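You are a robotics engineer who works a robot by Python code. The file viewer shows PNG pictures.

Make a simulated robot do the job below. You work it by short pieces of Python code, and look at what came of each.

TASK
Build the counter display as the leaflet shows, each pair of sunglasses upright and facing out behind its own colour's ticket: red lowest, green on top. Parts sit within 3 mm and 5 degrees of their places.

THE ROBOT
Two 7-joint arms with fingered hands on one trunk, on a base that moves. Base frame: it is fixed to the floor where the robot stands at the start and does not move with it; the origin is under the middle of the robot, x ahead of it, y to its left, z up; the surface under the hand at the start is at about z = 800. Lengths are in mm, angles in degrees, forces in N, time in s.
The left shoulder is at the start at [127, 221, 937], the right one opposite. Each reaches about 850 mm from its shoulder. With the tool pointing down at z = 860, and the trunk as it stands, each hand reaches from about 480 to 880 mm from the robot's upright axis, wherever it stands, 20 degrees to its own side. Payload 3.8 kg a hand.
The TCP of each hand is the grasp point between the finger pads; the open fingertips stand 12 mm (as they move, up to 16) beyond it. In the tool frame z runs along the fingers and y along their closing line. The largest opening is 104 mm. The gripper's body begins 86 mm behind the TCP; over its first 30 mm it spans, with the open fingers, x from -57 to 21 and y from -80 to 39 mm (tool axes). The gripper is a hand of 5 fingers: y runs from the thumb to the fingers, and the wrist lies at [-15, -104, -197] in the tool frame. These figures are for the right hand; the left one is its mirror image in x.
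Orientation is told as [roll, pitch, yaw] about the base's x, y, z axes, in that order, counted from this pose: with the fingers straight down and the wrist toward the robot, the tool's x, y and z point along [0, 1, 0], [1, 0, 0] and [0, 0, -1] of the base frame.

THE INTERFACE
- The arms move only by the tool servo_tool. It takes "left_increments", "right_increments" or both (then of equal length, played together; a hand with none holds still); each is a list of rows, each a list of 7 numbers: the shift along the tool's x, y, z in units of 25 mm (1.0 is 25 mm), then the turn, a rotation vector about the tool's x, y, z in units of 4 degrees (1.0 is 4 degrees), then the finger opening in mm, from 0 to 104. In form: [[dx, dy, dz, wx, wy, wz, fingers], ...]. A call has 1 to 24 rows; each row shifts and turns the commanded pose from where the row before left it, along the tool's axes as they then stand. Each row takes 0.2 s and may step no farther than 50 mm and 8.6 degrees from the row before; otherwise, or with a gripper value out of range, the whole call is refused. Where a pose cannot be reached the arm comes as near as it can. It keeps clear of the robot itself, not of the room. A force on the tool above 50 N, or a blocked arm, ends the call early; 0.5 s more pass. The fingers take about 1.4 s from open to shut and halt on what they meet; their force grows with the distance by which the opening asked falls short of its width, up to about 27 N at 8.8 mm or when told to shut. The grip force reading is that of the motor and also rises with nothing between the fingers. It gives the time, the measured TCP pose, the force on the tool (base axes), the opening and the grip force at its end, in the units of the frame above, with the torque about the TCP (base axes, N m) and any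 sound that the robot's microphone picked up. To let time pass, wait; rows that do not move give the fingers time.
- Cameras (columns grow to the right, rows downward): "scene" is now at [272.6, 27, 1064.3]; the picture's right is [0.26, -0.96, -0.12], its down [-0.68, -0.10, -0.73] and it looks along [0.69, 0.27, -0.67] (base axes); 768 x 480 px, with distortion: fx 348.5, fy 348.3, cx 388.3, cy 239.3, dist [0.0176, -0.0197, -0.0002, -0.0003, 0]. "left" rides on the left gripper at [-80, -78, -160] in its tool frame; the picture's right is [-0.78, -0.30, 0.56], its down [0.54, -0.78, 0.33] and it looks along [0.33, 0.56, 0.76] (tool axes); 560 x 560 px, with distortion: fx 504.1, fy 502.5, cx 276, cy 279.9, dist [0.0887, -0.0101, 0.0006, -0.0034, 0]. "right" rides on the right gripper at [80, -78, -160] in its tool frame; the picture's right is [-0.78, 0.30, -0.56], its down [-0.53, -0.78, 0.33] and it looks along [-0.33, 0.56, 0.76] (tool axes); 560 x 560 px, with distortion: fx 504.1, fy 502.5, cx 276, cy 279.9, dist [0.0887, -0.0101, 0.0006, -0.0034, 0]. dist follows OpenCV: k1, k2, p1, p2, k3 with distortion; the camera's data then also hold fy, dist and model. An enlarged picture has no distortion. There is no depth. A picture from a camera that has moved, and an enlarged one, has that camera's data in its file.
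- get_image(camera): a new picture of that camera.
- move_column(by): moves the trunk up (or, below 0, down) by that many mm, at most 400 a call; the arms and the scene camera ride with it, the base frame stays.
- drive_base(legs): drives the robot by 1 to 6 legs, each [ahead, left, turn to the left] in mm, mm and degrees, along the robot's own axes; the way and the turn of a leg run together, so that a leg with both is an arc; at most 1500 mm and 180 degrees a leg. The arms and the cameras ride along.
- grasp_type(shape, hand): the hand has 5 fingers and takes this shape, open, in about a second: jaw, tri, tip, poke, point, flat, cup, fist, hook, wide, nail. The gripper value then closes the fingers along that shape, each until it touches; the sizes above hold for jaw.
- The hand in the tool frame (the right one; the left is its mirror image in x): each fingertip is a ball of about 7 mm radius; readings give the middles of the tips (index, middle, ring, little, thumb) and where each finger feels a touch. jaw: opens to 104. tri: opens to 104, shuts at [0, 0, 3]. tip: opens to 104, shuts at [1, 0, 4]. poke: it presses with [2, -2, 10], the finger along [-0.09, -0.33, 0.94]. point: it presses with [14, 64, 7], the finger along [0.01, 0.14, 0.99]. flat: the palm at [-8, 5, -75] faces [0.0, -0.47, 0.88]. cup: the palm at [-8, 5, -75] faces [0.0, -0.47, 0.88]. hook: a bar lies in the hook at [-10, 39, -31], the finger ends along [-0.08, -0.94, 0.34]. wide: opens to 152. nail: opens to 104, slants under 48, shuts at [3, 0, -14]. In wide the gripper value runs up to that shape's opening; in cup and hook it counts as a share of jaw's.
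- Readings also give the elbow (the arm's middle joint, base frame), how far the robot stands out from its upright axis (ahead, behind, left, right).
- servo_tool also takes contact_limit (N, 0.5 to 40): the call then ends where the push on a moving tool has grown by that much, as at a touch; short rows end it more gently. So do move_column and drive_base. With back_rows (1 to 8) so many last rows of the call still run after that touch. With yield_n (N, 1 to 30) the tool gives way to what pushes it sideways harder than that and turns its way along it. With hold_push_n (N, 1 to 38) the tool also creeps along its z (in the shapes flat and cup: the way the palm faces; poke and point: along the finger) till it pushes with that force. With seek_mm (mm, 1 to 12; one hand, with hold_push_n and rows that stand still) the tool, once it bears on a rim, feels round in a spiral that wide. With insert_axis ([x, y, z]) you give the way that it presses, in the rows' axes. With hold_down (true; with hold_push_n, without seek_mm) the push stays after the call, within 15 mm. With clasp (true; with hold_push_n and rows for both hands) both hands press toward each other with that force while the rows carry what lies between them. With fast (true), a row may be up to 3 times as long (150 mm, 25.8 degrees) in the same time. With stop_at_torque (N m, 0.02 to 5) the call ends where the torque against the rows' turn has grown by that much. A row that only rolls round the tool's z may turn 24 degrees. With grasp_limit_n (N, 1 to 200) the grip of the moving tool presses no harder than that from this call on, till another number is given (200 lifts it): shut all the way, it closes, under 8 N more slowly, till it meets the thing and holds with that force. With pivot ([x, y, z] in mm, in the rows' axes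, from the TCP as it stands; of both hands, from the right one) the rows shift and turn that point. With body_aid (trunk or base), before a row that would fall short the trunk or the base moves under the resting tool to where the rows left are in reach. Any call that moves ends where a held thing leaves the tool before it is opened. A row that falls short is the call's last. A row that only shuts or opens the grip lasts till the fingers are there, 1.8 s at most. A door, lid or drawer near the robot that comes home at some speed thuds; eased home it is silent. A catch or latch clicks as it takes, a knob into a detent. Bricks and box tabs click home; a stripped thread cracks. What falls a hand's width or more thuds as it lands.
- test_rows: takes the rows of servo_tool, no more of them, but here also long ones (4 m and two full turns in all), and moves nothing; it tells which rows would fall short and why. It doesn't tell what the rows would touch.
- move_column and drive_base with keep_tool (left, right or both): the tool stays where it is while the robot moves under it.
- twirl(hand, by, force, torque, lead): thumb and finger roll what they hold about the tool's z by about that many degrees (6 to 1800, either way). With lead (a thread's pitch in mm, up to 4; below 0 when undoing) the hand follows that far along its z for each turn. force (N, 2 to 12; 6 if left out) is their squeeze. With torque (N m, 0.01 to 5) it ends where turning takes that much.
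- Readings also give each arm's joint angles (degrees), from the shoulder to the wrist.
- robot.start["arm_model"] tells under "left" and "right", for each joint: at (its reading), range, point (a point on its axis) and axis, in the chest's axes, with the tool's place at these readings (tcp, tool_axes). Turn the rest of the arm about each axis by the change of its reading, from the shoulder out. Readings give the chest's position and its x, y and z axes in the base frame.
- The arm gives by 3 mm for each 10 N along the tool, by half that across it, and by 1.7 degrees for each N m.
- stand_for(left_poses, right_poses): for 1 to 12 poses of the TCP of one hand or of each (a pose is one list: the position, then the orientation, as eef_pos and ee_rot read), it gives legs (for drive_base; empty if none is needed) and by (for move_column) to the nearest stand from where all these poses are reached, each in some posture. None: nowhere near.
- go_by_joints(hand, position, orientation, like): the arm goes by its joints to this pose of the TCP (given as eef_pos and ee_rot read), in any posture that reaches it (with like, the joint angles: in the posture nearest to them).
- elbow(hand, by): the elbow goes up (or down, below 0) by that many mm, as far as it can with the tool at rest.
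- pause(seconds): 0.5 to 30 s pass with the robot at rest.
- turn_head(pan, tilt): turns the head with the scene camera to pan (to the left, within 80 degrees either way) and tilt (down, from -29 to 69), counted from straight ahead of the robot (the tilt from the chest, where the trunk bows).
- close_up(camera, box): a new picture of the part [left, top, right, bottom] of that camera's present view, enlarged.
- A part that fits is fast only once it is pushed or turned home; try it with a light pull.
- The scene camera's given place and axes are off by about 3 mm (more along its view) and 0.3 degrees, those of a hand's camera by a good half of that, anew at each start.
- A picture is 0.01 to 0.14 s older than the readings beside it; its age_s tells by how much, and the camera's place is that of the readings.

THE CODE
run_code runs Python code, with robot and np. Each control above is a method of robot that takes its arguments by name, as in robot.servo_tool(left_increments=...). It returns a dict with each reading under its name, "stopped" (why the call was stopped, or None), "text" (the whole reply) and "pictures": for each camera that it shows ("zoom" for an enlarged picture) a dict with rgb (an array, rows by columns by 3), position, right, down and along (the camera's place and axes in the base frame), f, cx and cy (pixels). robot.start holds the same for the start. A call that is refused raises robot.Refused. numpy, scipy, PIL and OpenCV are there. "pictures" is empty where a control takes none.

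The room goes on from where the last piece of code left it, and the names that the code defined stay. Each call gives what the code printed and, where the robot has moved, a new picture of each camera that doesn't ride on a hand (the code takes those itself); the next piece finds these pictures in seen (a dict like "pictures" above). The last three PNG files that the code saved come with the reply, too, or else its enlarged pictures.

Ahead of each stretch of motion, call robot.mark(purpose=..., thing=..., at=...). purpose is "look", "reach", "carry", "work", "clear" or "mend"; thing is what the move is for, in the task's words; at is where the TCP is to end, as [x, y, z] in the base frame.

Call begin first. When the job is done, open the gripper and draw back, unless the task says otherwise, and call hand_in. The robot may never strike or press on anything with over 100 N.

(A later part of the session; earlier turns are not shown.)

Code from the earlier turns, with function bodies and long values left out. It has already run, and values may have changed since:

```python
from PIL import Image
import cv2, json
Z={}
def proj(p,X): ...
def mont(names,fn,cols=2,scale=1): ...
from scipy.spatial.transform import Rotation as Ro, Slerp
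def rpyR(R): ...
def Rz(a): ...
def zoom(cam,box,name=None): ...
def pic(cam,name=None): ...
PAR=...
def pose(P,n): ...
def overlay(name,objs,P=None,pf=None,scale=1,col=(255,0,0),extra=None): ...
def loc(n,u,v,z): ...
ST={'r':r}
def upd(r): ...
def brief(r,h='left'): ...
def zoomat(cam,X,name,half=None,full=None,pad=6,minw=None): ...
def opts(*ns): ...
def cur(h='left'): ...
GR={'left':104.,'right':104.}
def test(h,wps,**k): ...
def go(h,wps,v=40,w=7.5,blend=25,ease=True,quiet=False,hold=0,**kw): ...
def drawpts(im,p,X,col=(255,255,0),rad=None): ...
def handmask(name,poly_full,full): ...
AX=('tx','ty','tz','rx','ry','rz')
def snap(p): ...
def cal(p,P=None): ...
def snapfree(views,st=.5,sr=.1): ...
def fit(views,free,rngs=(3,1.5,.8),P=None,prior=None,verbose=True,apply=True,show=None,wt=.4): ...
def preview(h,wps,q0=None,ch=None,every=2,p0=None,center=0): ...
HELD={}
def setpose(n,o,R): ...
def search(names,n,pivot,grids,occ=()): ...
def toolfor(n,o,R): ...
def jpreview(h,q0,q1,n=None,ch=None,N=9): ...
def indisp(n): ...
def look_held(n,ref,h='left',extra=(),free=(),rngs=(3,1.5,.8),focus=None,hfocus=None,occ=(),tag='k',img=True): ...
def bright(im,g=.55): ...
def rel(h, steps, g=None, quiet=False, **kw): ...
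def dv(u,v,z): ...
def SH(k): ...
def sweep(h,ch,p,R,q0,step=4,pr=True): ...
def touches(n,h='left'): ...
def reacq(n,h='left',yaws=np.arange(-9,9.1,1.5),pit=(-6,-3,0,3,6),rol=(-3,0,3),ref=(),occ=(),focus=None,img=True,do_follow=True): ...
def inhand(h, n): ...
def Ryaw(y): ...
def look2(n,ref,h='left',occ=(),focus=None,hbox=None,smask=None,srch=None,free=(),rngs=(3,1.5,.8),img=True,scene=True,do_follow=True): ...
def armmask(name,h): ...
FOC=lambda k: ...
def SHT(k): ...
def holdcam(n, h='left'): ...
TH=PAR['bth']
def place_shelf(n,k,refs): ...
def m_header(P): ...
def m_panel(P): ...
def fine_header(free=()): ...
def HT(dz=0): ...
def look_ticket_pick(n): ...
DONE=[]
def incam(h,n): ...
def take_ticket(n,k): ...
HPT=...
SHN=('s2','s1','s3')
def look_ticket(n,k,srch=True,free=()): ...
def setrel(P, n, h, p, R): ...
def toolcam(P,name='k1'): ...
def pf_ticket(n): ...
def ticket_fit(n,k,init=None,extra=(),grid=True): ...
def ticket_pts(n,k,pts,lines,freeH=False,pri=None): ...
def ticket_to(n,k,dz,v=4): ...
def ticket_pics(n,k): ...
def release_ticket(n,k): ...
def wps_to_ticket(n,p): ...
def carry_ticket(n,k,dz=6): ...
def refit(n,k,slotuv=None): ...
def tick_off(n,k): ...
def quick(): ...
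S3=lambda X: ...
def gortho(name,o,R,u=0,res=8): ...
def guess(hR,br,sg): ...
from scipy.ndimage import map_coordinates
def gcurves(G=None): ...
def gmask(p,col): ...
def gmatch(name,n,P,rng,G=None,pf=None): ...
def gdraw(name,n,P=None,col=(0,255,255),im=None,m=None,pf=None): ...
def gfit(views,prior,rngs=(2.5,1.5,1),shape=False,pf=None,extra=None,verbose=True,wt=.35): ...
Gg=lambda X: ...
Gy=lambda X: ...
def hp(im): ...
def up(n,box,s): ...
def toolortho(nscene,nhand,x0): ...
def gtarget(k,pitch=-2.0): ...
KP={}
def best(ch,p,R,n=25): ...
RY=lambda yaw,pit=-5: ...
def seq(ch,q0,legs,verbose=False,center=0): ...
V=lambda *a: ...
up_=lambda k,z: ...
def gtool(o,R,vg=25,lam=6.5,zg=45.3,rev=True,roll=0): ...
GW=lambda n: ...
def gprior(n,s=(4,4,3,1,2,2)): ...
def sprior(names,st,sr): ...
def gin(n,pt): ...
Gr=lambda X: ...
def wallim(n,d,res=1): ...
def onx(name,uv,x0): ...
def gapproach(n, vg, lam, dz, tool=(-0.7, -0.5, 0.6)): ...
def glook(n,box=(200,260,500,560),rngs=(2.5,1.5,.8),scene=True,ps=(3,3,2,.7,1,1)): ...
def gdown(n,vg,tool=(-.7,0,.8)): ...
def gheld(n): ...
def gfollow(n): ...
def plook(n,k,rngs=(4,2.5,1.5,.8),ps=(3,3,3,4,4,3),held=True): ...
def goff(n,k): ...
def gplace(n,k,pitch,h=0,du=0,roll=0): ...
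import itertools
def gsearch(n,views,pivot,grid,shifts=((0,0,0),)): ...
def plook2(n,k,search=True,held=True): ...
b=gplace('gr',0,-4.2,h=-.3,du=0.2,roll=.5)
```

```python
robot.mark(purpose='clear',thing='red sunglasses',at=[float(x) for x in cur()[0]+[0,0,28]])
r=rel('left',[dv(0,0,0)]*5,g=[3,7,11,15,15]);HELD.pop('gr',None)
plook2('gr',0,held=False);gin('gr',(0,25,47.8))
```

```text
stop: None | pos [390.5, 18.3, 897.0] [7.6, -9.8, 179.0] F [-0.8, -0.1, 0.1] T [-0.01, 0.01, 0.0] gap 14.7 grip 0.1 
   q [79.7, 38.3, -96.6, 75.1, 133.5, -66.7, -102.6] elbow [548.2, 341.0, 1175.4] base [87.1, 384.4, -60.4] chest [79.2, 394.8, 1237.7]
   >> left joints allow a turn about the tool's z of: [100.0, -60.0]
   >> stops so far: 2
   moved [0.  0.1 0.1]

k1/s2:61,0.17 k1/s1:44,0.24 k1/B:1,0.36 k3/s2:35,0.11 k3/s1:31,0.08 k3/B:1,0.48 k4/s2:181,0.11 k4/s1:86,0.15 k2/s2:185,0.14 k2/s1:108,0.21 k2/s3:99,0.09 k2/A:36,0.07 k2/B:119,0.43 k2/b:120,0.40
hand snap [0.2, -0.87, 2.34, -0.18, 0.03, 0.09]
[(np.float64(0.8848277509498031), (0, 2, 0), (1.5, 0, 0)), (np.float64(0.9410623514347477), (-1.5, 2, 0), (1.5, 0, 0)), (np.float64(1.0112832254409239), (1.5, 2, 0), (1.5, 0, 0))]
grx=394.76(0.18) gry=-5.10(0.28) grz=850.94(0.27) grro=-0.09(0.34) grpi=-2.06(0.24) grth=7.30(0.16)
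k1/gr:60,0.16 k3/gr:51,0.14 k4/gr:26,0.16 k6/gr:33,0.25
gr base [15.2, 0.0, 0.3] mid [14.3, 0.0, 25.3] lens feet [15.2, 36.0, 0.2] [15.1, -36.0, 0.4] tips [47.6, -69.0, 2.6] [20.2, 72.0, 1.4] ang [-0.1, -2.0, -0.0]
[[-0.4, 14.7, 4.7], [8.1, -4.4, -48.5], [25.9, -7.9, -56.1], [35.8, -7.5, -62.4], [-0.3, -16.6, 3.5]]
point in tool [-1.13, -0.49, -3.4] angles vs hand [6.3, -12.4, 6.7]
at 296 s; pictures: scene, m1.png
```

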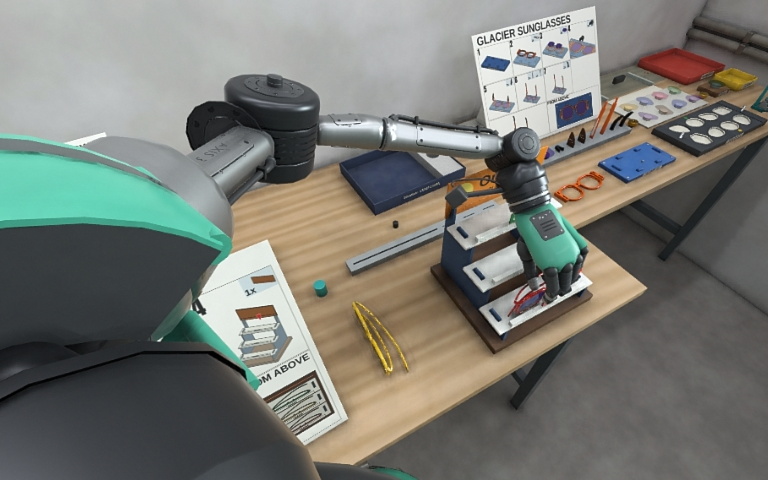

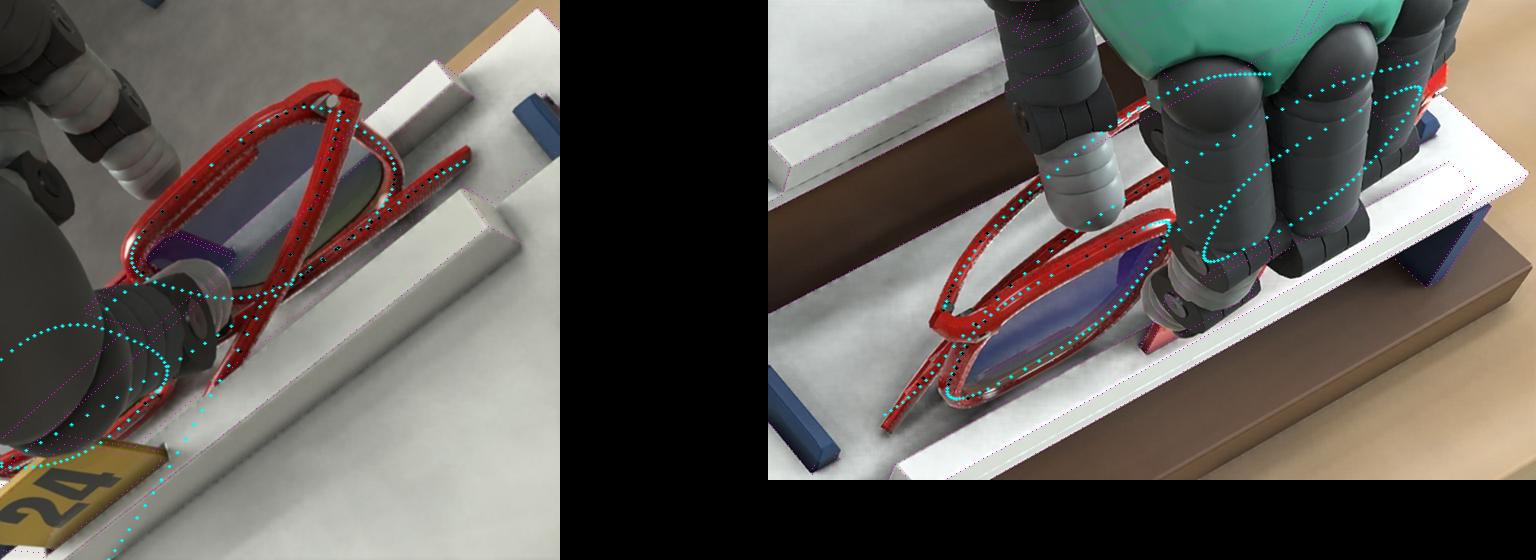

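```python
(DONE.add if isinstance(DONE,set) else DONE.append)('gr')
KP['gy']=gtool(*pose(PAR,'gy'),vg=32,lam=6);KP['gy'][0][2]+=1.4
p,R=cur();lift=[(p+dv(0,0,22),R,15),(p+dv(-12,10,95),RY(-185),15)]
w=[(V(420,170,1005),RY(-220),40),(V(470,285,950),KP['gy'][1],16),(KP['gy'][0]+[0,0,22],KP['gy'][1],14)]
q=preview('left',lift+w+[(*KP['gy'],14)],every=2);t=test('left',lift+w+[(*KP['gy'],14)])
```

```text
[387.  20. 935.] [ 84.  39. -97.  78. 133. -70. -97.] e0 elb [ 550.  339. 1193.] [136. 143. 186. 143.]
[382.  41. 993.] [ 92.  38. -97.  81. 133. -80. -92.] e0 elb [ 549.  331. 1226.] [163. 175. 219. 175.]
[399. 100. 999.] [  93.   44.  -98.   89.  132.  -89. -101.] e0 elb [ 563.  360. 1231.] [166. 178. 207. 178.]
[ 417.  159. 1003.] [  95.   51.  -99.   98.  129.  -97. -110.] e0 elb [ 574.  392. 1235.] [169. 182. 195. 179.]
[434. 201. 990.] [  94.   55. -100.  104.  123. -103. -121.] e0 elb [ 579.  412. 1233.] [168. 177. 181. 171.]
[450. 240. 972.] [  94.   59. -103.  111.  115. -107. -132.] e0 elb [ 582.  433. 1230.] [166. 165. 165. 158.]
[467. 278. 952.] [  93.   64. -106.  119.  105. -109. -143.] e0 elb [ 584.  458. 1226.] [163. 149. 143. 138.]
[475. 292. 887.] [  87.   63. -110.  116.   96. -102. -148.] e0 elb [ 583.  457. 1207.] [151. 118. 107. 102.]
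[476. 294. 849.] [  83.   60. -112.  112.   93.  -98. -149.] e0 elb [ 581.  448. 1194.] [141. 102.  93.  85.]
test: every row is in reach
left fingertips at the last pose, as now bent (base frame): [[476.0, 309.0, 846.0], [470.0, 286.0, 897.0], [453.0, 281.0, 904.0], [443.0, 278.0, 910.0], [479.0, 278.0, 845.0]]
at 296 s; pictures: scene
```

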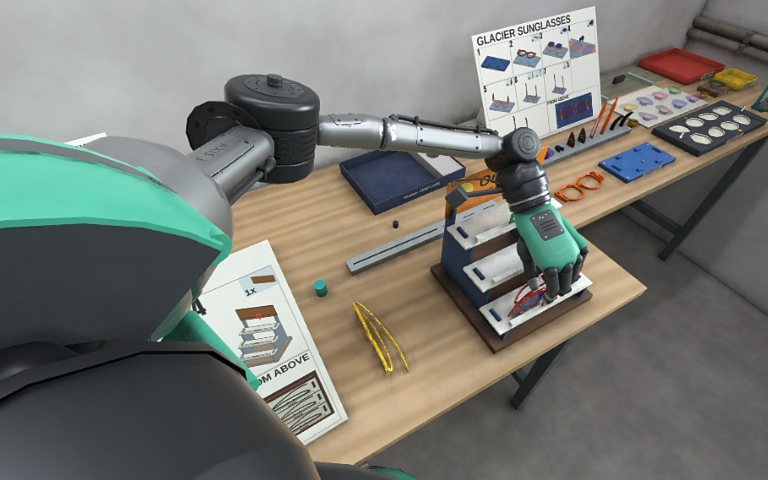

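```python
r=go('left',[(p+dv(0,0,30),R,15),lift[1]],v=16,w=4,blend=10)
robot.mark(purpose='reach',thing='yellow sunglasses',at=[float(x) for x in KP['gy'][0]])
r=upd(robot.grasp_type(shape='tri',hand='left'));GR['left']=float(r['left_finger_gap'])
r=go('left',w,v=38,hold=2,blend=25);print(r['left_fingertips'])
glook('gy',rngs=(3,2,1,.8));gin('gy',(0,32,47.8))
S=pic('scene');zoomat('scene',GW('gr'),'k6',full=S,minw=100);zoomat('scene',opts('s1','s2','s3','b'),'k2',full=S);mont([gdraw('k6','gr'),'k2'],'m2.png')
```

```text
stop: None | pos [379.0, 25.9, 991.9] [-0.3, -5.1, 175.3] F [0.0, -0.7, -0.1] T [0.02, 0.0, 0.04] gap 14.7 grip 0.0 
   q [92.5, 36.1, -98.2, 79.1, 133.8, -78.0, -89.5] elbow [544.6, 322.5, 1226.5] base [87.1, 384.4, -60.4] chest [79.7, 395.0, 1238.0]
   >> left joints allow a turn about the tool's z of: [100.0, -70.0]
   >> stops so far: 2
   off [ 1.7 -0.8 -0.1]
stop: None | pos [477.9, 293.9, 868.3] [-0.6, -3.0, 96.9] F [0.5, -0.5, 0.6] T [0.01, -0.01, 0.01] gap 13.4 grip 0.1 
   q [84.6, 61.7, -111.7, 113.6, 94.0, -99.8, -148.9] elbow [580.1, 451.3, 1204.2] base [87.1, 384.4, -60.4] chest [78.6, 395.8, 1240.6]
   >> left joints allow a turn about the tool's z of: [40.0, -160.0]
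   >> stops so far: 2
   off [ 1.6  0.1 -2.2]
[[-8.5, 13.8, 3.6], [8.3, 14.9, 4.8], [25.3, -7.4, -55.1], [36.9, -8.0, -61.2], [-0.4, -14.7, 3.2]]
gyx=445.59(0.43) gyy=287.50(0.37) gyz=798.86(1.17) gyro=0.45(0.34) gypi=-2.13(0.27) gyth=-82.96(0.16)
k1/gy:59,0.17 k3/gy:59,0.11 k4/gy:87,0.10
point in tool [2.43, -0.63, 22.14] angles vs hand [-0.4, -4.9, 0.0]
at 303 s; pictures: scene, m1.png, m2.png
```

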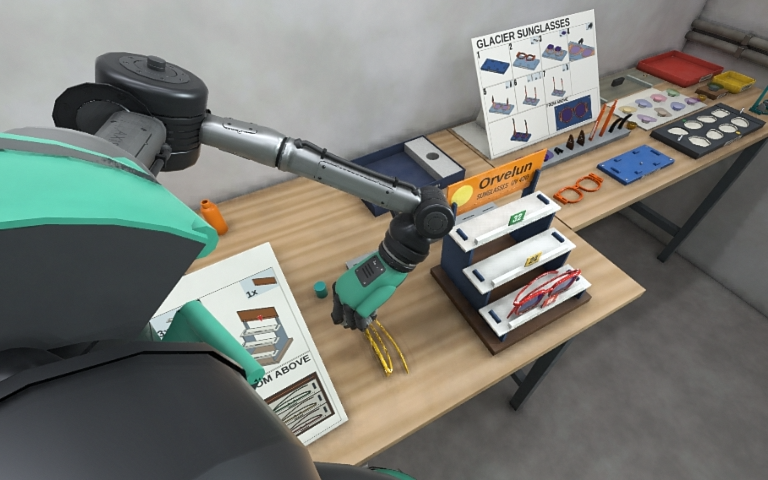

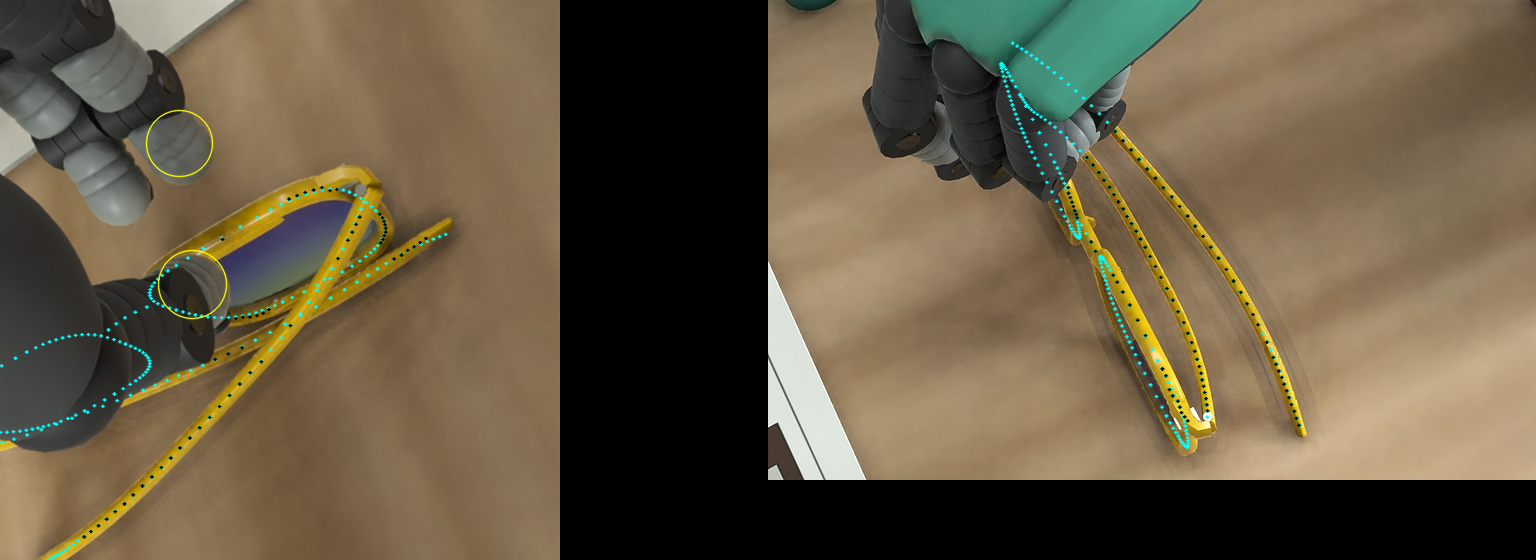

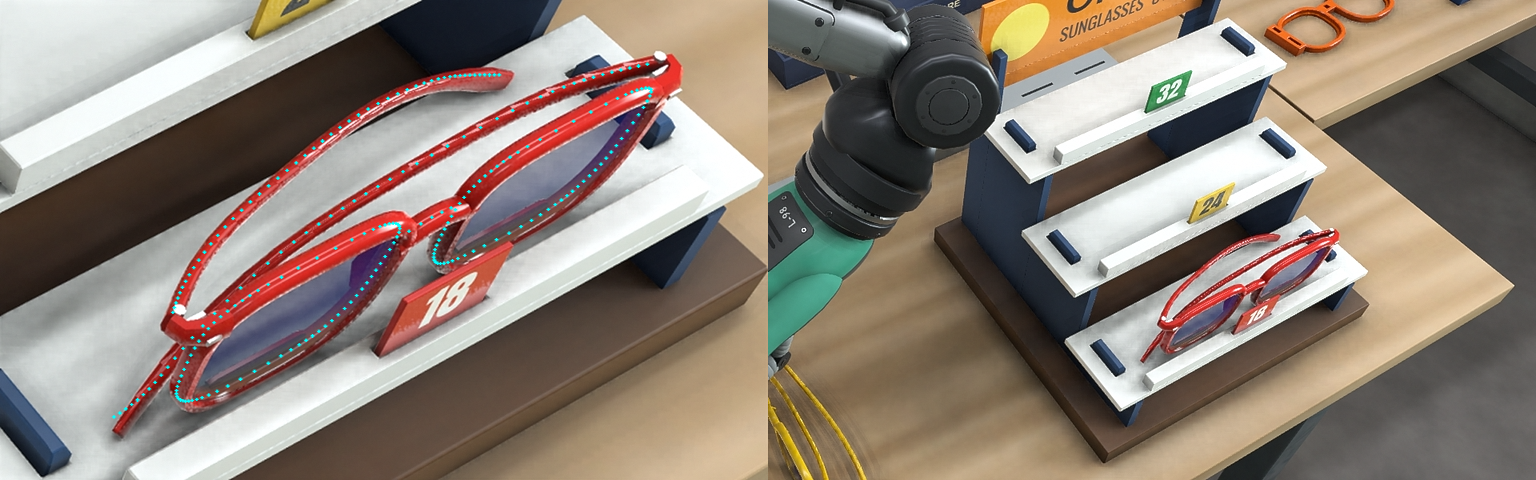

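```python
Z['rf1']=Z['k6'];Z['rf1b']=Z['k2'];Z['yf1']=Z['k4'];Z['yf2']=Z['k3']
r=gdown('gy',33,tool=(0,0,1.0));assert not r['stopped']
glook('gy');x=gin('gy',(0,33,47.8))
if abs(x[1])<2 and -1.5<x[2]<2.5:
    r=upd(robot.servo_tool(left_increments=[[0,0,0,0,0,0,0]]*2,grasp_limit_n=7));GR['left']=0;brief(r);print(r['left_fingertips'])
    glook('gy',ps=(3,3,2,2,3,3));x=gin('gy',(0,33,47.8))
Image.fromarray(zoom('left',[260,320,380,440])['rgb']).save('m2.png')
```

```text
point in tool [1.43, -0.63, 22.15] angles vs hand [-0.4, -4.9, 0.0]
shift [ -1.2   0.5 -21.2]
stop: None | pos [476.2, 291.9, 847.7] [-0.6, -3.0, 96.9] F [-0.3, -0.2, 0.2] T [0.02, 0.01, 0.01] gap 13.7 grip 0.1 
   q [82.2, 59.8, -112.2, 111.3, 92.6, -97.6, -149.2] elbow [576.4, 442.9, 1195.4] base [87.1, 384.4, -60.4] chest [78.5, 395.8, 1240.6]
   >> left joints allow a turn about the tool's z of: [40.0, -150.0]
   >> stops so far: 2
gyx=446.50(0.34) gyy=287.74(0.26) gyz=800.34(0.68) gyro=0.25(0.33) gypi=-1.43(0.25) gyth=-83.00(0.16)
k1/gy:66,0.16 k3/gy:62,0.13 k4/gy:76,0.08
point in tool [-1.68, 0.14, 0.86] angles vs hand [-0.4, -4.2, -0.0]
stop: None | pos [475.9, 292.3, 849.3] [-0.6, -3.0, 96.9] F [0.1, -0.4, 0.1] T [0.04, 0.0, 0.0] gap 1.4 grip 7.1 
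   q [82.2, 60.0, -112.2, 111.4, 92.5, -97.6, -149.2] elbow [581.3, 447.7, 1196.9] base [87.1, 384.4, -60.4] chest [78.6, 395.7, 1240.6]
   >> left_touch: [[-8.7, 2.4, 4.1], [9.0, 3.0, 1.6], -, -, [0.4, -2.5, 3.0]]
   >> left joints allow a turn about the tool's z of: [40.0, -150.0]
   >> stops so far: 2
[[-8.8, 7.0, 3.8], [8.8, 7.1, 3.7], [24.7, -6.7, -59.6], [35.7, -7.1, -65.6], [-0.2, -7.6, 2.5]]
gyx=444.60(0.47) gyy=288.00(0.40) gyz=801.27(0.90) gyro=-0.46(0.39) gypi=-1.63(0.35) gyth=-84.56(0.23)
k1/gy:53,0.10 k3/gy:48,0.11 k4/gy:66,0.13
point in tool [-2.05, -0.03, -0.29] angles vs hand [-1.1, -4.5, -1.5]
at 306 s; pictures: scene, m1.png, m2.png
```

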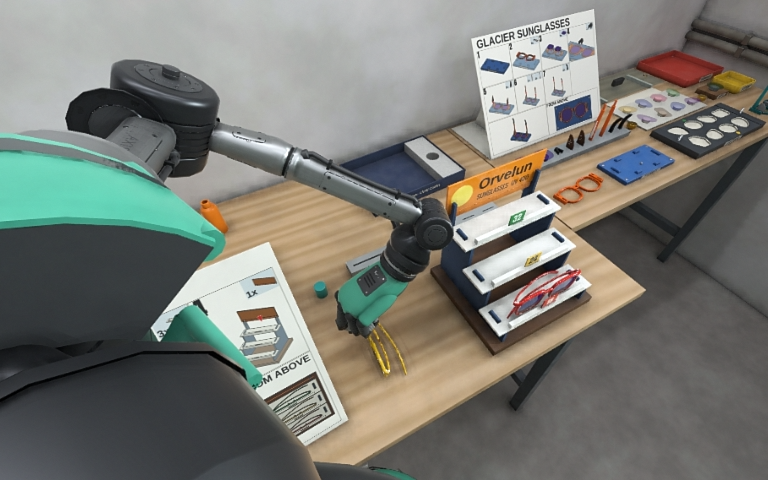

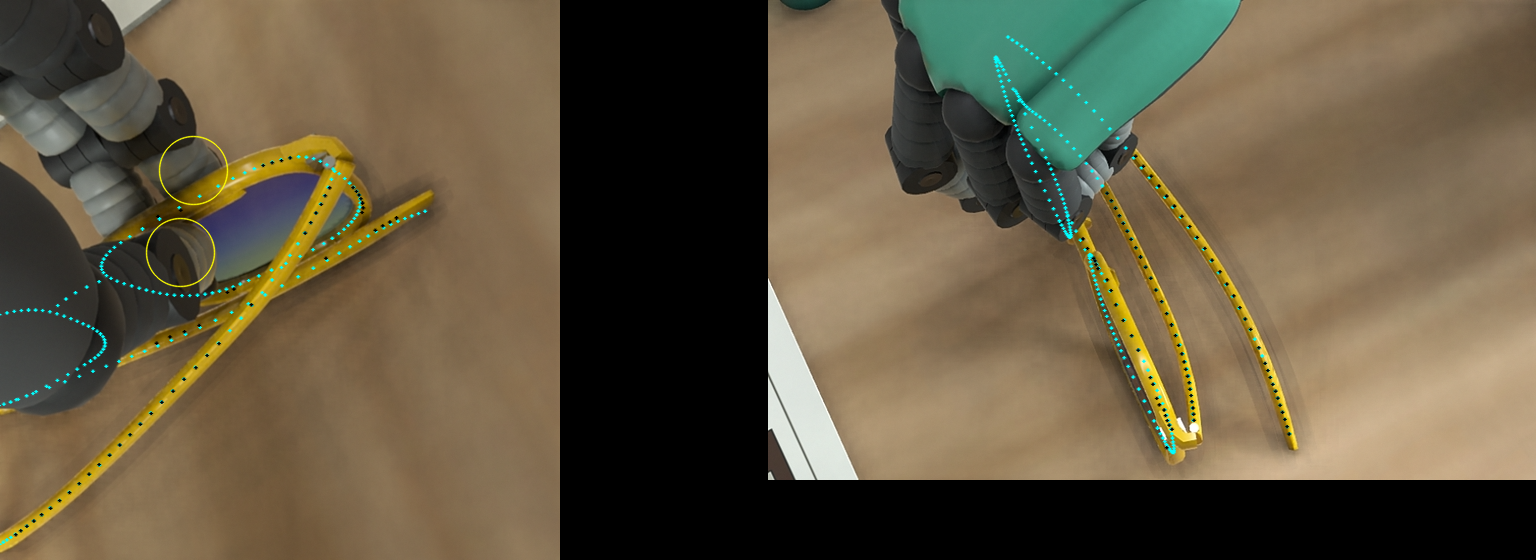

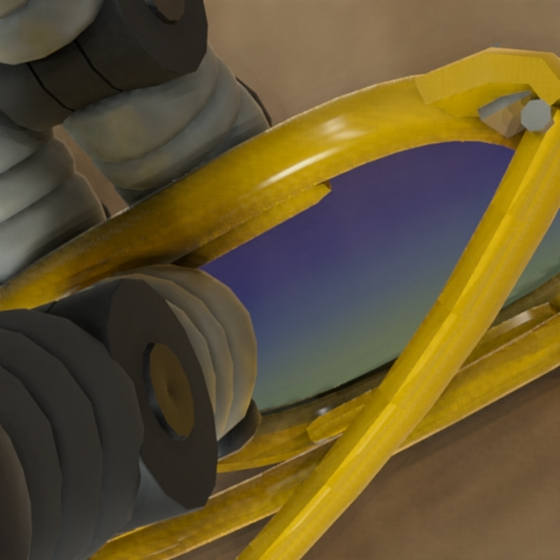

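```python
UB=16.3;gheld('gy');robot.mark(purpose='carry',thing='yellow sunglasses',at=[float(x) for x in gplace('gy',1,-2)[0]])
p,R=cur();a=gplace('gy',1,-2,h=125,du=-12);b=gplace('gy',1,-2,h=62,du=-6);print(a[0],b[0],rpyR(b[1]))
w=[(p+[0,0,12],R,0),(p+[-4,-8,95],R,0),(V(425,175,1045),RY(-220,-3),0),(*a,0),(*b,0)]
q=preview('left',w,every=3)
r=go('left',[(p+[0,0,8],R,0)],v=4,quiet=True);gin_=glook('gy',ps=(3,3,10,2,3,3),rngs=(4,2,1,.8)) if False else None
r=go('left',w[1:],v=32,w=6,blend=30,hold=2)
plook2('gy',1);gin('gy',(0,33,47.8))
```

```text
[ 434.   31. 1073.] [ 439.9   32.  1010. ] [  -1.2   -2.7 -171.1]
[475. 290. 885.] [  86.   62. -110.  115.   96. -102. -148.] e0 elb [ 582.  455. 1208.] [152. 118. 108. 102.]
[461. 258. 969.] [  93.   61. -103.  115.  111. -108. -137.] e0 elb [ 583.  448. 1232.] [168. 161. 159. 153.]
[ 437.  203. 1019.] [  97.   56.  -99.  106.  125. -105. -119.] e0 elb [ 579.  421. 1245.] [177. 190. 195. 185.]
[ 427.  144. 1051.] [  99.   52.  -96.   96.  132.  -98. -103.] e0 elb [ 574.  398. 1254.] [183. 203. 220. 201.]
[ 431.   81. 1063.] [ 99.  47. -96.  86. 134. -89. -89.] e0 elb [ 567.  376. 1259.] [187. 205. 237. 205.]
[ 436.   31. 1048.] [ 98.  44. -97.  80. 133. -79. -79.] e0 elb [ 561.  359. 1255.] [184. 200. 238. 200.]
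[ 440.   32. 1010.] [ 95.  43. -98.  80. 132. -76. -82.] e0 elb [ 561.  358. 1240.] [174. 186. 222. 186.]
stop: None | pos [439.6, 31.8, 1011.1] [-1.0, -2.7, -171.3] F [0.0, 0.9, 0.4] T [0.02, 0.02, 0.02] gap 0.3 grip 6.4 
   q [95.0, 43.6, -98.5, 80.0, 132.3, -75.8, -82.3] elbow [562.2, 360.8, 1238.1] base [87.1, 384.4, -60.4] chest [78.7, 394.3, 1239.8]
   >> left_touch: [[-8.2, 0.6, 3.8], [10.6, 1.5, 2.2], -, -, [0.0, -3.2, 3.4]]
   >> left joints allow a turn about the tool's z of: [100.0, -230.0]
   >> stops so far: 2
   off [-0.3 -0.2  1.1]

k1/s2:80,0.29 k1/s1:103,0.18 k1/s3:31,0.99 k1/B:1,0.17 k3/s2:52,0.16 k3/s1:70,0.21 k3/s3:28,0.58 k3/B:1,0.52 k4/s2:48,0.19 k4/s1:207,0.10 k4/s3:95,0.12 k2/s2:199,0.14 k2/s1:206,0.15 k2/s3:133,0.10 k2/A:68,0.14 k2/B:166,0.33 k2/b:122,0.32
hand snap [0.01, -2.21, 0.75, -0.23, -0.03, 0.08]
[(np.float64(0.9359896964109176), (3, 2, 0), (1.5, -2, 0)), (np.float64(0.9910240842627627), (3, 2, 0), (1.5, 0, 0)), (np.float64(1.0221061214890064), (1.5, 2, 0), (1.5, 0, 0))]
gyx=442.04(0.26) gyy=2.60(0.33) gyz=964.12(0.40) gyro=0.05(0.45) gypi=0.03(0.34) gyth=7.29(0.14)
k1/gy:39,0.12 k3/gy:31,0.13 k4/gy:20,0.13 k6/gy:25,0.12
point in tool [5.74, -1.52, -2.45] angles vs hand [-0.8, -2.3, -1.5]
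gy base [7.2, 1.4, 64.5] mid [7.2, 1.4, 89.5] lens feet [7.3, 37.4, 64.4] [7.2, -34.6, 64.6] tips [39.7, -67.7, 65.6] [12.4, 73.4, 65.3] ang [-0.1, -0.0, -0.1]
[[-8.0, 5.8, 4.3], [8.6, 6.7, 2.8], [24.8, -4.9, -64.5], [36.6, -5.3, -71.0], [0.3, -7.9, 2.5]]
point in tool [-2.26, -1.73, -2.34] angles vs hand [-0.8, -2.3, -1.5]
at 312 s; pictures: scene, m1.png
```

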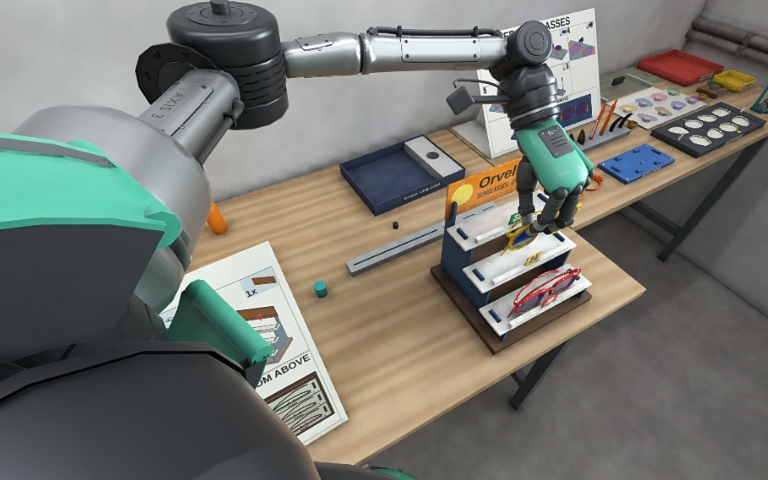

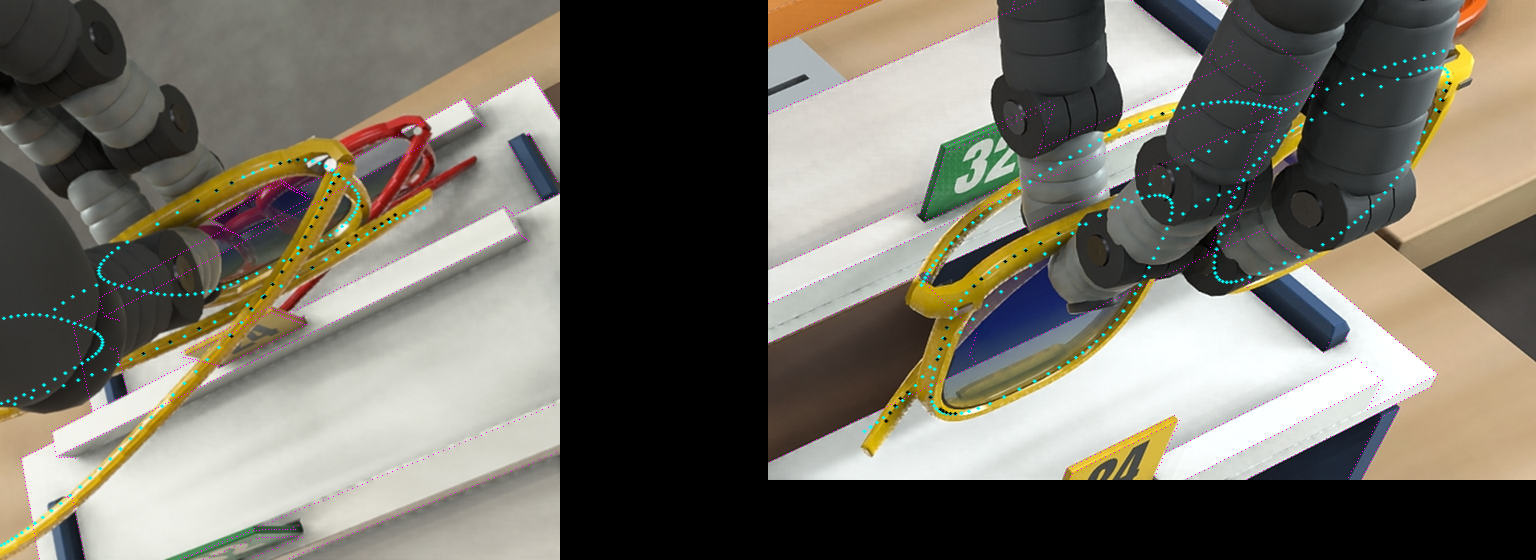

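```python
a=gplace('gy',1,-2,h=38,du=-3.5);b=gplace('gy',1,-2,h=4,du=0);print(a[0],b[0],rpyR(b[1]))
r=go('left',[(*a,0),(*b,0)],v=8,w=1.5,blend=10,hold=2,contact_limit=3)
plook2('gy',1)
```

```text
[443.6  30.9 984.6] [447.1  31.4 950.6] [  -1.1   -0.7 -171.2]
stop: None | pos [446.8, 32.1, 951.0] [-1.1, -0.7, -171.1] F [0.4, -0.2, 0.3] T [0.01, -0.01, -0.01] gap 0.3 grip 6.7 
   q [90.3, 41.7, -100.9, 77.1, 129.6, -71.7, -86.0] elbow [558.6, 348.3, 1221.1] base [87.1, 384.4, -60.4] chest [78.7, 394.3, 1240.1]
   >> left_touch: [[-9.3, 1.4, 4.2], [9.8, 1.3, 2.1], -, -, [-0.3, -2.4, 2.7]]
   >> left joints allow a turn about the tool's z of: [100.0, -60.0]
   >> stops so far: 2
   off [-0.3  0.7  0.4]

k1/s2:82,0.19 k1/s1:85,0.28 k1/s3:58,0.18 k1/B:1,0.12 k3/s2:56,0.21 k3/s1:27,0.38 k3/s3:41,0.13 k3/B:1,0.38 k4/s2:42,0.15 k4/s1:187,0.10 k4/s3:77,0.12 k2/s2:199,0.14 k2/s1:190,0.15 k2/s3:108,0.08 k2/A:62,0.12 k2/B:166,0.37 k2/b:120,0.33
hand snap [0.99, 0.18, 1.26, -0.09, -0.07, -0.12]
[(np.float64(1.59539381003219), (1.5, 0, 0), (0, 0, 0)), (np.float64(1.5988726308762917), (0, 0, 0), (0, 0, 0)), (np.float64(1.6264060372765976), (0, 2, 0), (0, 2, 0))]
gyx=450.24(0.30) gyy=2.33(0.48) gyz=903.46(0.56) gyro=0.95(0.63) gypi=-1.77(0.37) gyth=6.73(0.18)
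k1/gy:30,0.21 k3/gy:30,0.12 k4/gy:21,0.09 k6/gy:19,0.08
point in tool [5.58, -0.8, -1.29] angles vs hand [-0.1, -2.3, -2.3]
gy base [15.4, -0.1, 3.8] mid [14.6, -0.4, 28.8] lens feet [15.8, 35.9, 4.3] [15.0, -36.1, 3.3] tips [47.2, -69.5, 4.9] [21.2, 71.8, 6.0] ang [0.8, -1.8, -0.7]
[[-8.0, 5.8, 4.3], [8.8, 6.4, 4.2], [24.8, -4.9, -64.5], [36.6, -5.3, -71.0], [0.3, -7.9, 2.5]]
at 315 s; pictures: scene, m1.png
```

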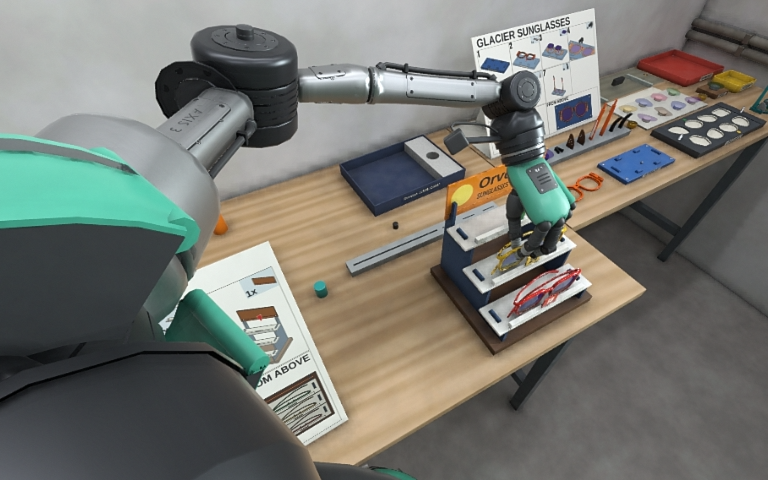

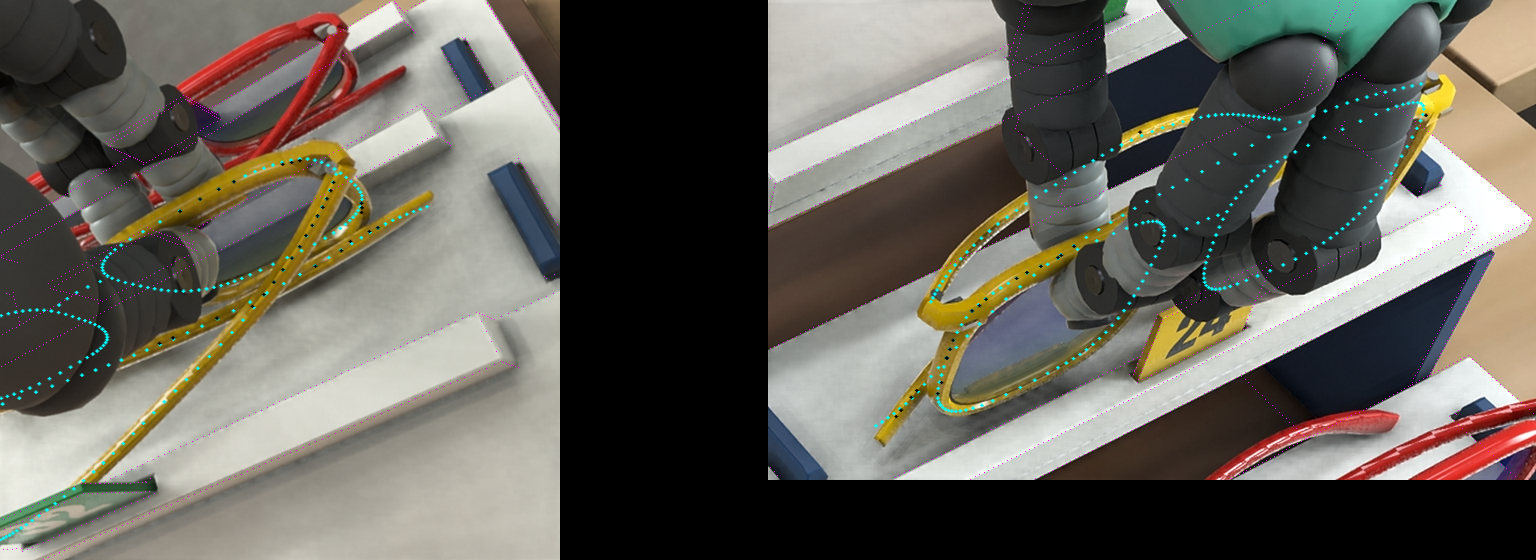

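```python
b=gplace('gy',1,-1.8,h=-.2,du=0,roll=.5);print(Rz(-TH)@(b[0]-cur()[0]),rpyR(b[1]))
r=go('left',[(*b,0)],v=1.5,w=1,hold=2,contact_limit=2.5)
plook2('gy',1)
```

```text
[ 0.6  0.3 -4.2] [  -0.8   -0.7 -170.4]
stop: None | pos [446.8, 31.3, 946.5] [-1.1, -0.6, -170.6] F [0.7, 0.1, 0.1] T [0.02, -0.02, 0.01] gap 0.3 grip 6.9 
   q [89.7, 41.8, -100.9, 77.0, 129.4, -71.1, -85.9] elbow [560.2, 349.8, 1219.4] base [87.1, 384.4, -60.4] chest [78.7, 394.2, 1240.1]
   >> left_touch: [[-9.0, 0.7, 3.9], [9.8, 1.6, 1.0], -, -, [-0.3, -3.4, 3.0]]
   >> left joints allow a turn about the tool's z of: [100.0, -60.0]
   >> stops so far: 2
   off [-0.5 -1.2 -0.3]

k1/s2:81,0.16 k1/s1:85,0.20 k1/s3:58,0.20 k1/B:1,0.01 k3/s2:52,0.18 k3/s1:29,0.34 k3/s3:32,0.12 k3/B:1,0.41 k4/s2:40,0.13 k4/s1:184,0.09 k4/s3:75,0.13 k2/s2:198,0.11 k2/s1:187,0.16 k2/s3:106,0.11 k2/A:62,0.12 k2/B:166,0.38 k2/b:120,0.36
hand snap [1.15, -0.5, 0.02, -0.05, -0.14, -0.08]
[(np.float64(1.609290539819944), (-3, 0, 2), (0, 2, 0)), (np.float64(1.6165667807628774), (0, 2, 0), (1.5, -2, 0)), (np.float64(1.668710252418143), (0, 0, 0), (0, 0, 0))]
gyx=451.00(0.33) gyy=0.97(0.45) gyz=899.82(0.57) gyro=-0.80(0.62) gypi=-1.67(0.39) gyth=6.98(0.19)
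k1/gy:31,0.15 k3/gy:30,0.11 k4/gy:18,0.14 k6/gy:20,0.16
point in tool [5.79, -0.68, -1.58] angles vs hand [-1.8, -2.2, -2.5]
gy base [16.0, -1.6, 0.2] mid [15.2, -1.1, 25.2] lens feet [16.3, 34.4, -0.4] [15.7, -37.6, 0.8] tips [48.0, -70.8, 3.3] [21.5, 70.4, 0.1] ang [-1.0, -1.7, -0.4]
[[-8.0, 5.8, 4.3], [8.8, 6.4, 4.2], [24.8, -4.9, -64.5], [36.6, -5.3, -71.0], [0.3, -7.9, 2.5]]
at 316 s; pictures: scene, m1.png
```

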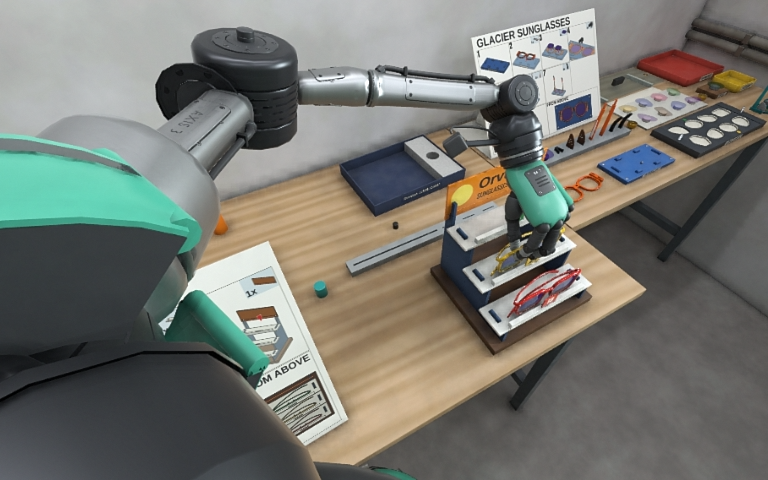

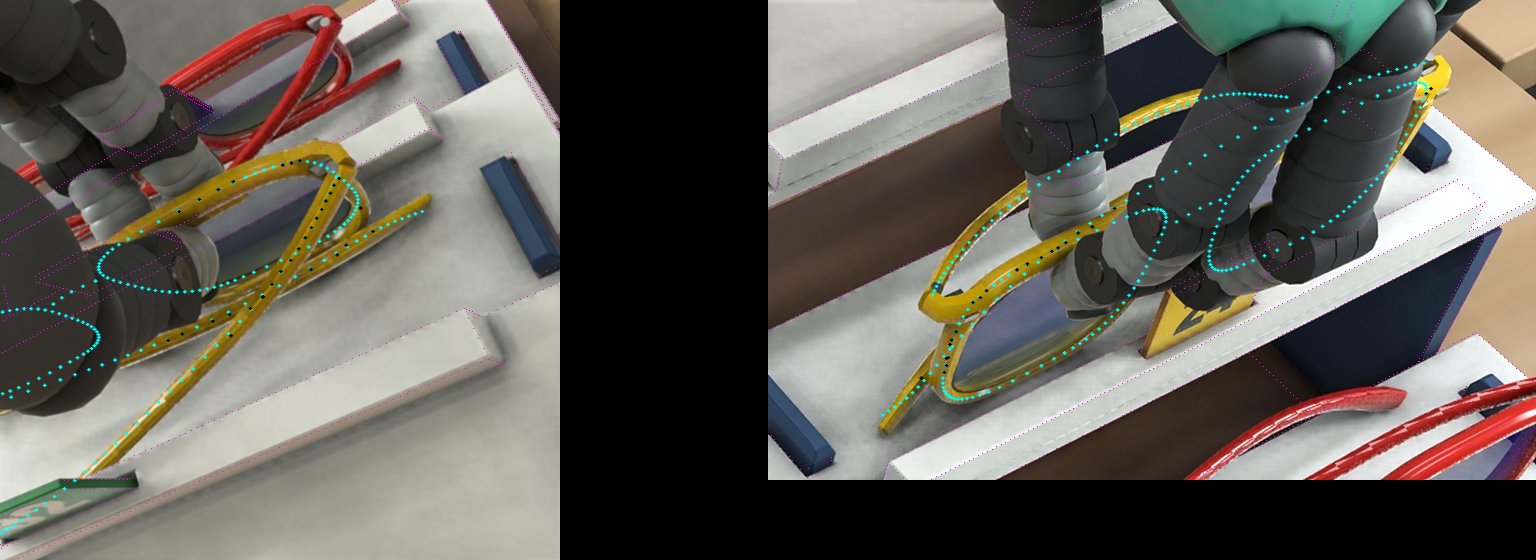

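```python
gmask0=gmask
def gmask(p,col):
    if not p.get('white'): return gmask0(p,col)
    k='gw'+col
    if k not in p:
        a=cv2.GaussianBlur(p['rgb'].astype(np.float32),(0,0),.9)+4;R_,G_,B_=a[...,0],a[...,1],a[...,2]
        if col=='r': m=np.minimum(np.minimum((1-np.maximum(G_,B_)/R_-.25)/.2,(.12-(G_-B_)/R_)/.08),(R_-G_-32)/20)
        if col=='y': m=np.minimum(np.minimum((1-B_/np.maximum(R_,1)-.3)/.2,((G_-B_)/np.maximum(R_-B_,1)-.62)/.1),(R_-B_-38)/20)
        if col=='g': m=np.minimum((1-R_/G_-.18)/.2,(1-B_/G_-.12)/.12)
        m=np.clip(m+.5,0,1);s=max(3,int(p['f']/(250 if p['cam']=='left' else 600)*1.0)|1)
        p[k]=cv2.morphologyEx(m,cv2.MORPH_CLOSE,cv2.getStructuringElement(cv2.MORPH_ELLIPSE,(s,s)))
    return p[k]
for v in('k1','k3','k4','k6','rf1'): Z[v]['white']=True
gfit([(v,'gy') for v in('k1','k3','k4','k6')],gprior('gy',(3,3,3,3,3,3)),rngs=(2.5,1.5,1,.8));goff('gy',1)
mont([gdraw(v,'gy',m=gmatch(v,'gy',PAR,1)) for v in('k3','k6')],'m1.png');mont([(gmask(Z[v],c)*255).astype(np.uint8)[...,None].repeat(3,2) for v,c in(('k3','y'),('k6','y'),('rf1','r'))],'m2.png')
```

```text
gyx=451.77(0.16) gyy=1.47(0.28) gyz=900.11(0.24) gyro=-0.88(0.28) gypi=-2.06(0.26) gyth=7.49(0.13)
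k1/gy:50,0.27 k3/gy:38,0.25 k4/gy:51,0.18 k6/gy:47,0.24
gy base [16.8, -1.2, 0.5] mid [15.9, -0.7, 25.5] lens feet [16.8, 34.8, -0.2] [16.8, -37.2, 1.1] tips [49.4, -70.1, 3.9] [21.7, 70.8, 0.4] ang [-1.0, -2.1, 0.1]
at 316 s; pictures: m1.png, m2.png
```

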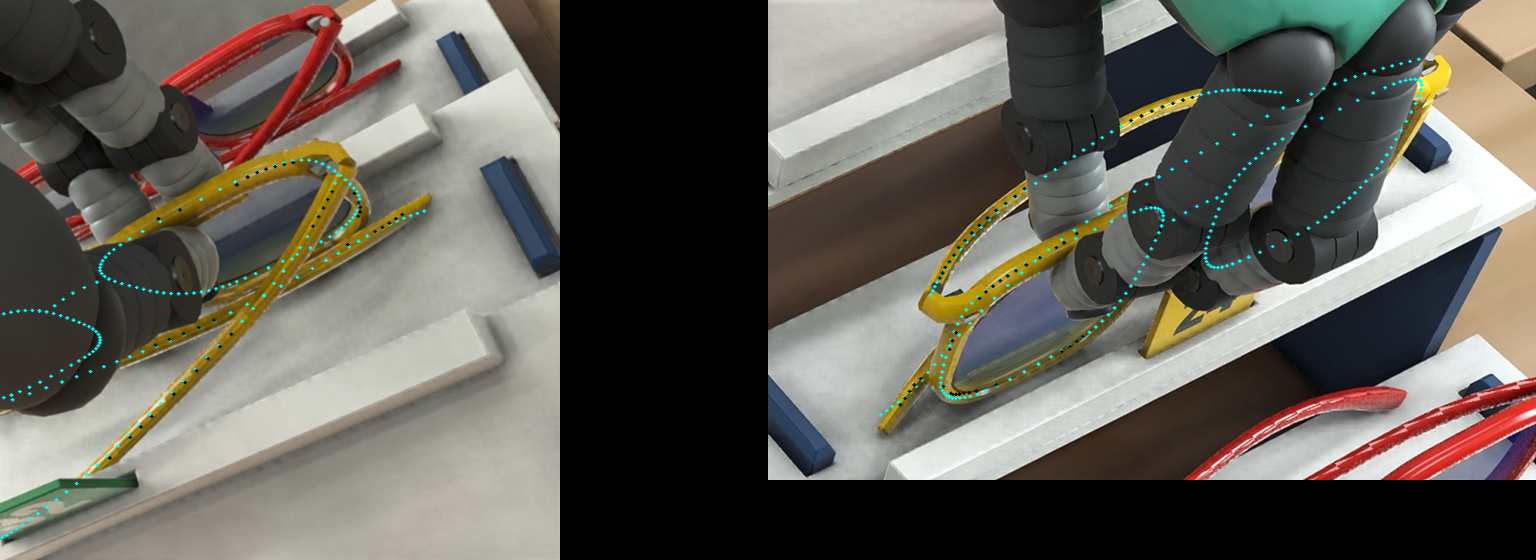

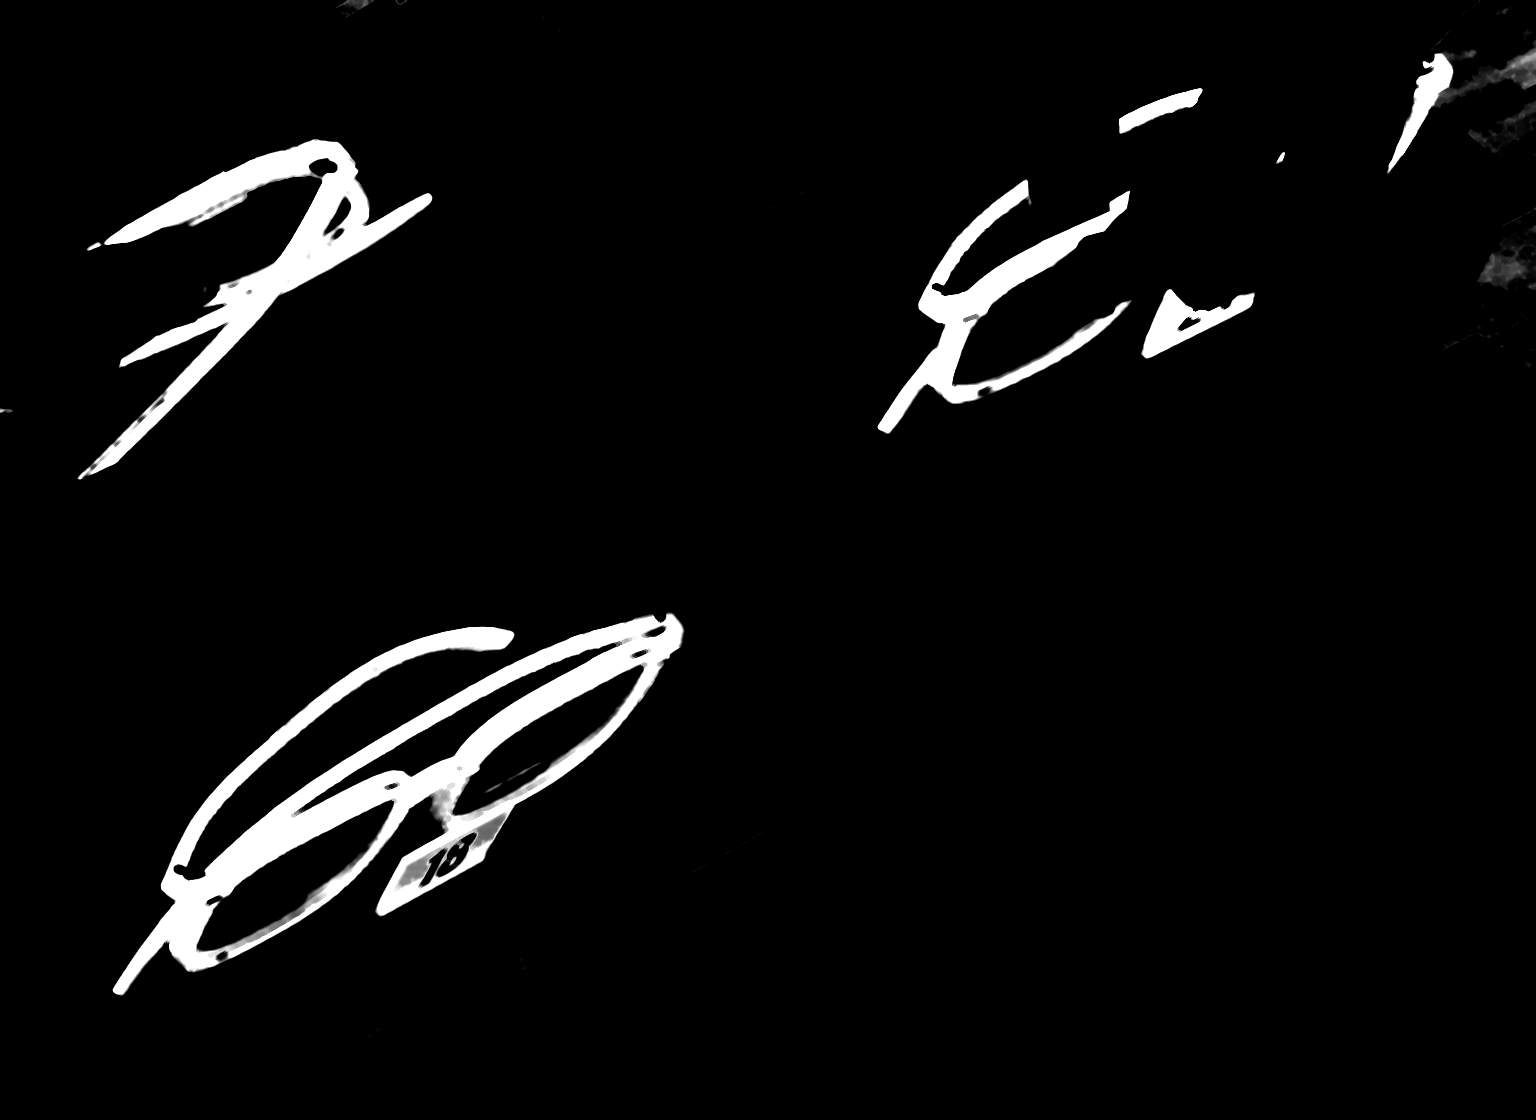

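```python
zoom('left',[350,325,410,385],'k5');S=pic('scene');hp_=pose(PAR,'gy');zoomat('scene',[hp_[0]+hp_[1]@[4,67,42]],'k7',full=S,minw=24);zoomat('scene',[hp_[0]+hp_[1]@[4,-67,42]],'k8',full=S,minw=24)
mont([drawpts(Z[v]['rgb'],Z[v],[loc('s1',14.7+4,s*67.4,45)],rad=1,col=(255,0,255)) for v,s in(('k5',1),('k7',1),('k8',-1))],'m1.png',cols=2)
```

```text
at 316 s; pictures: m1.png
```

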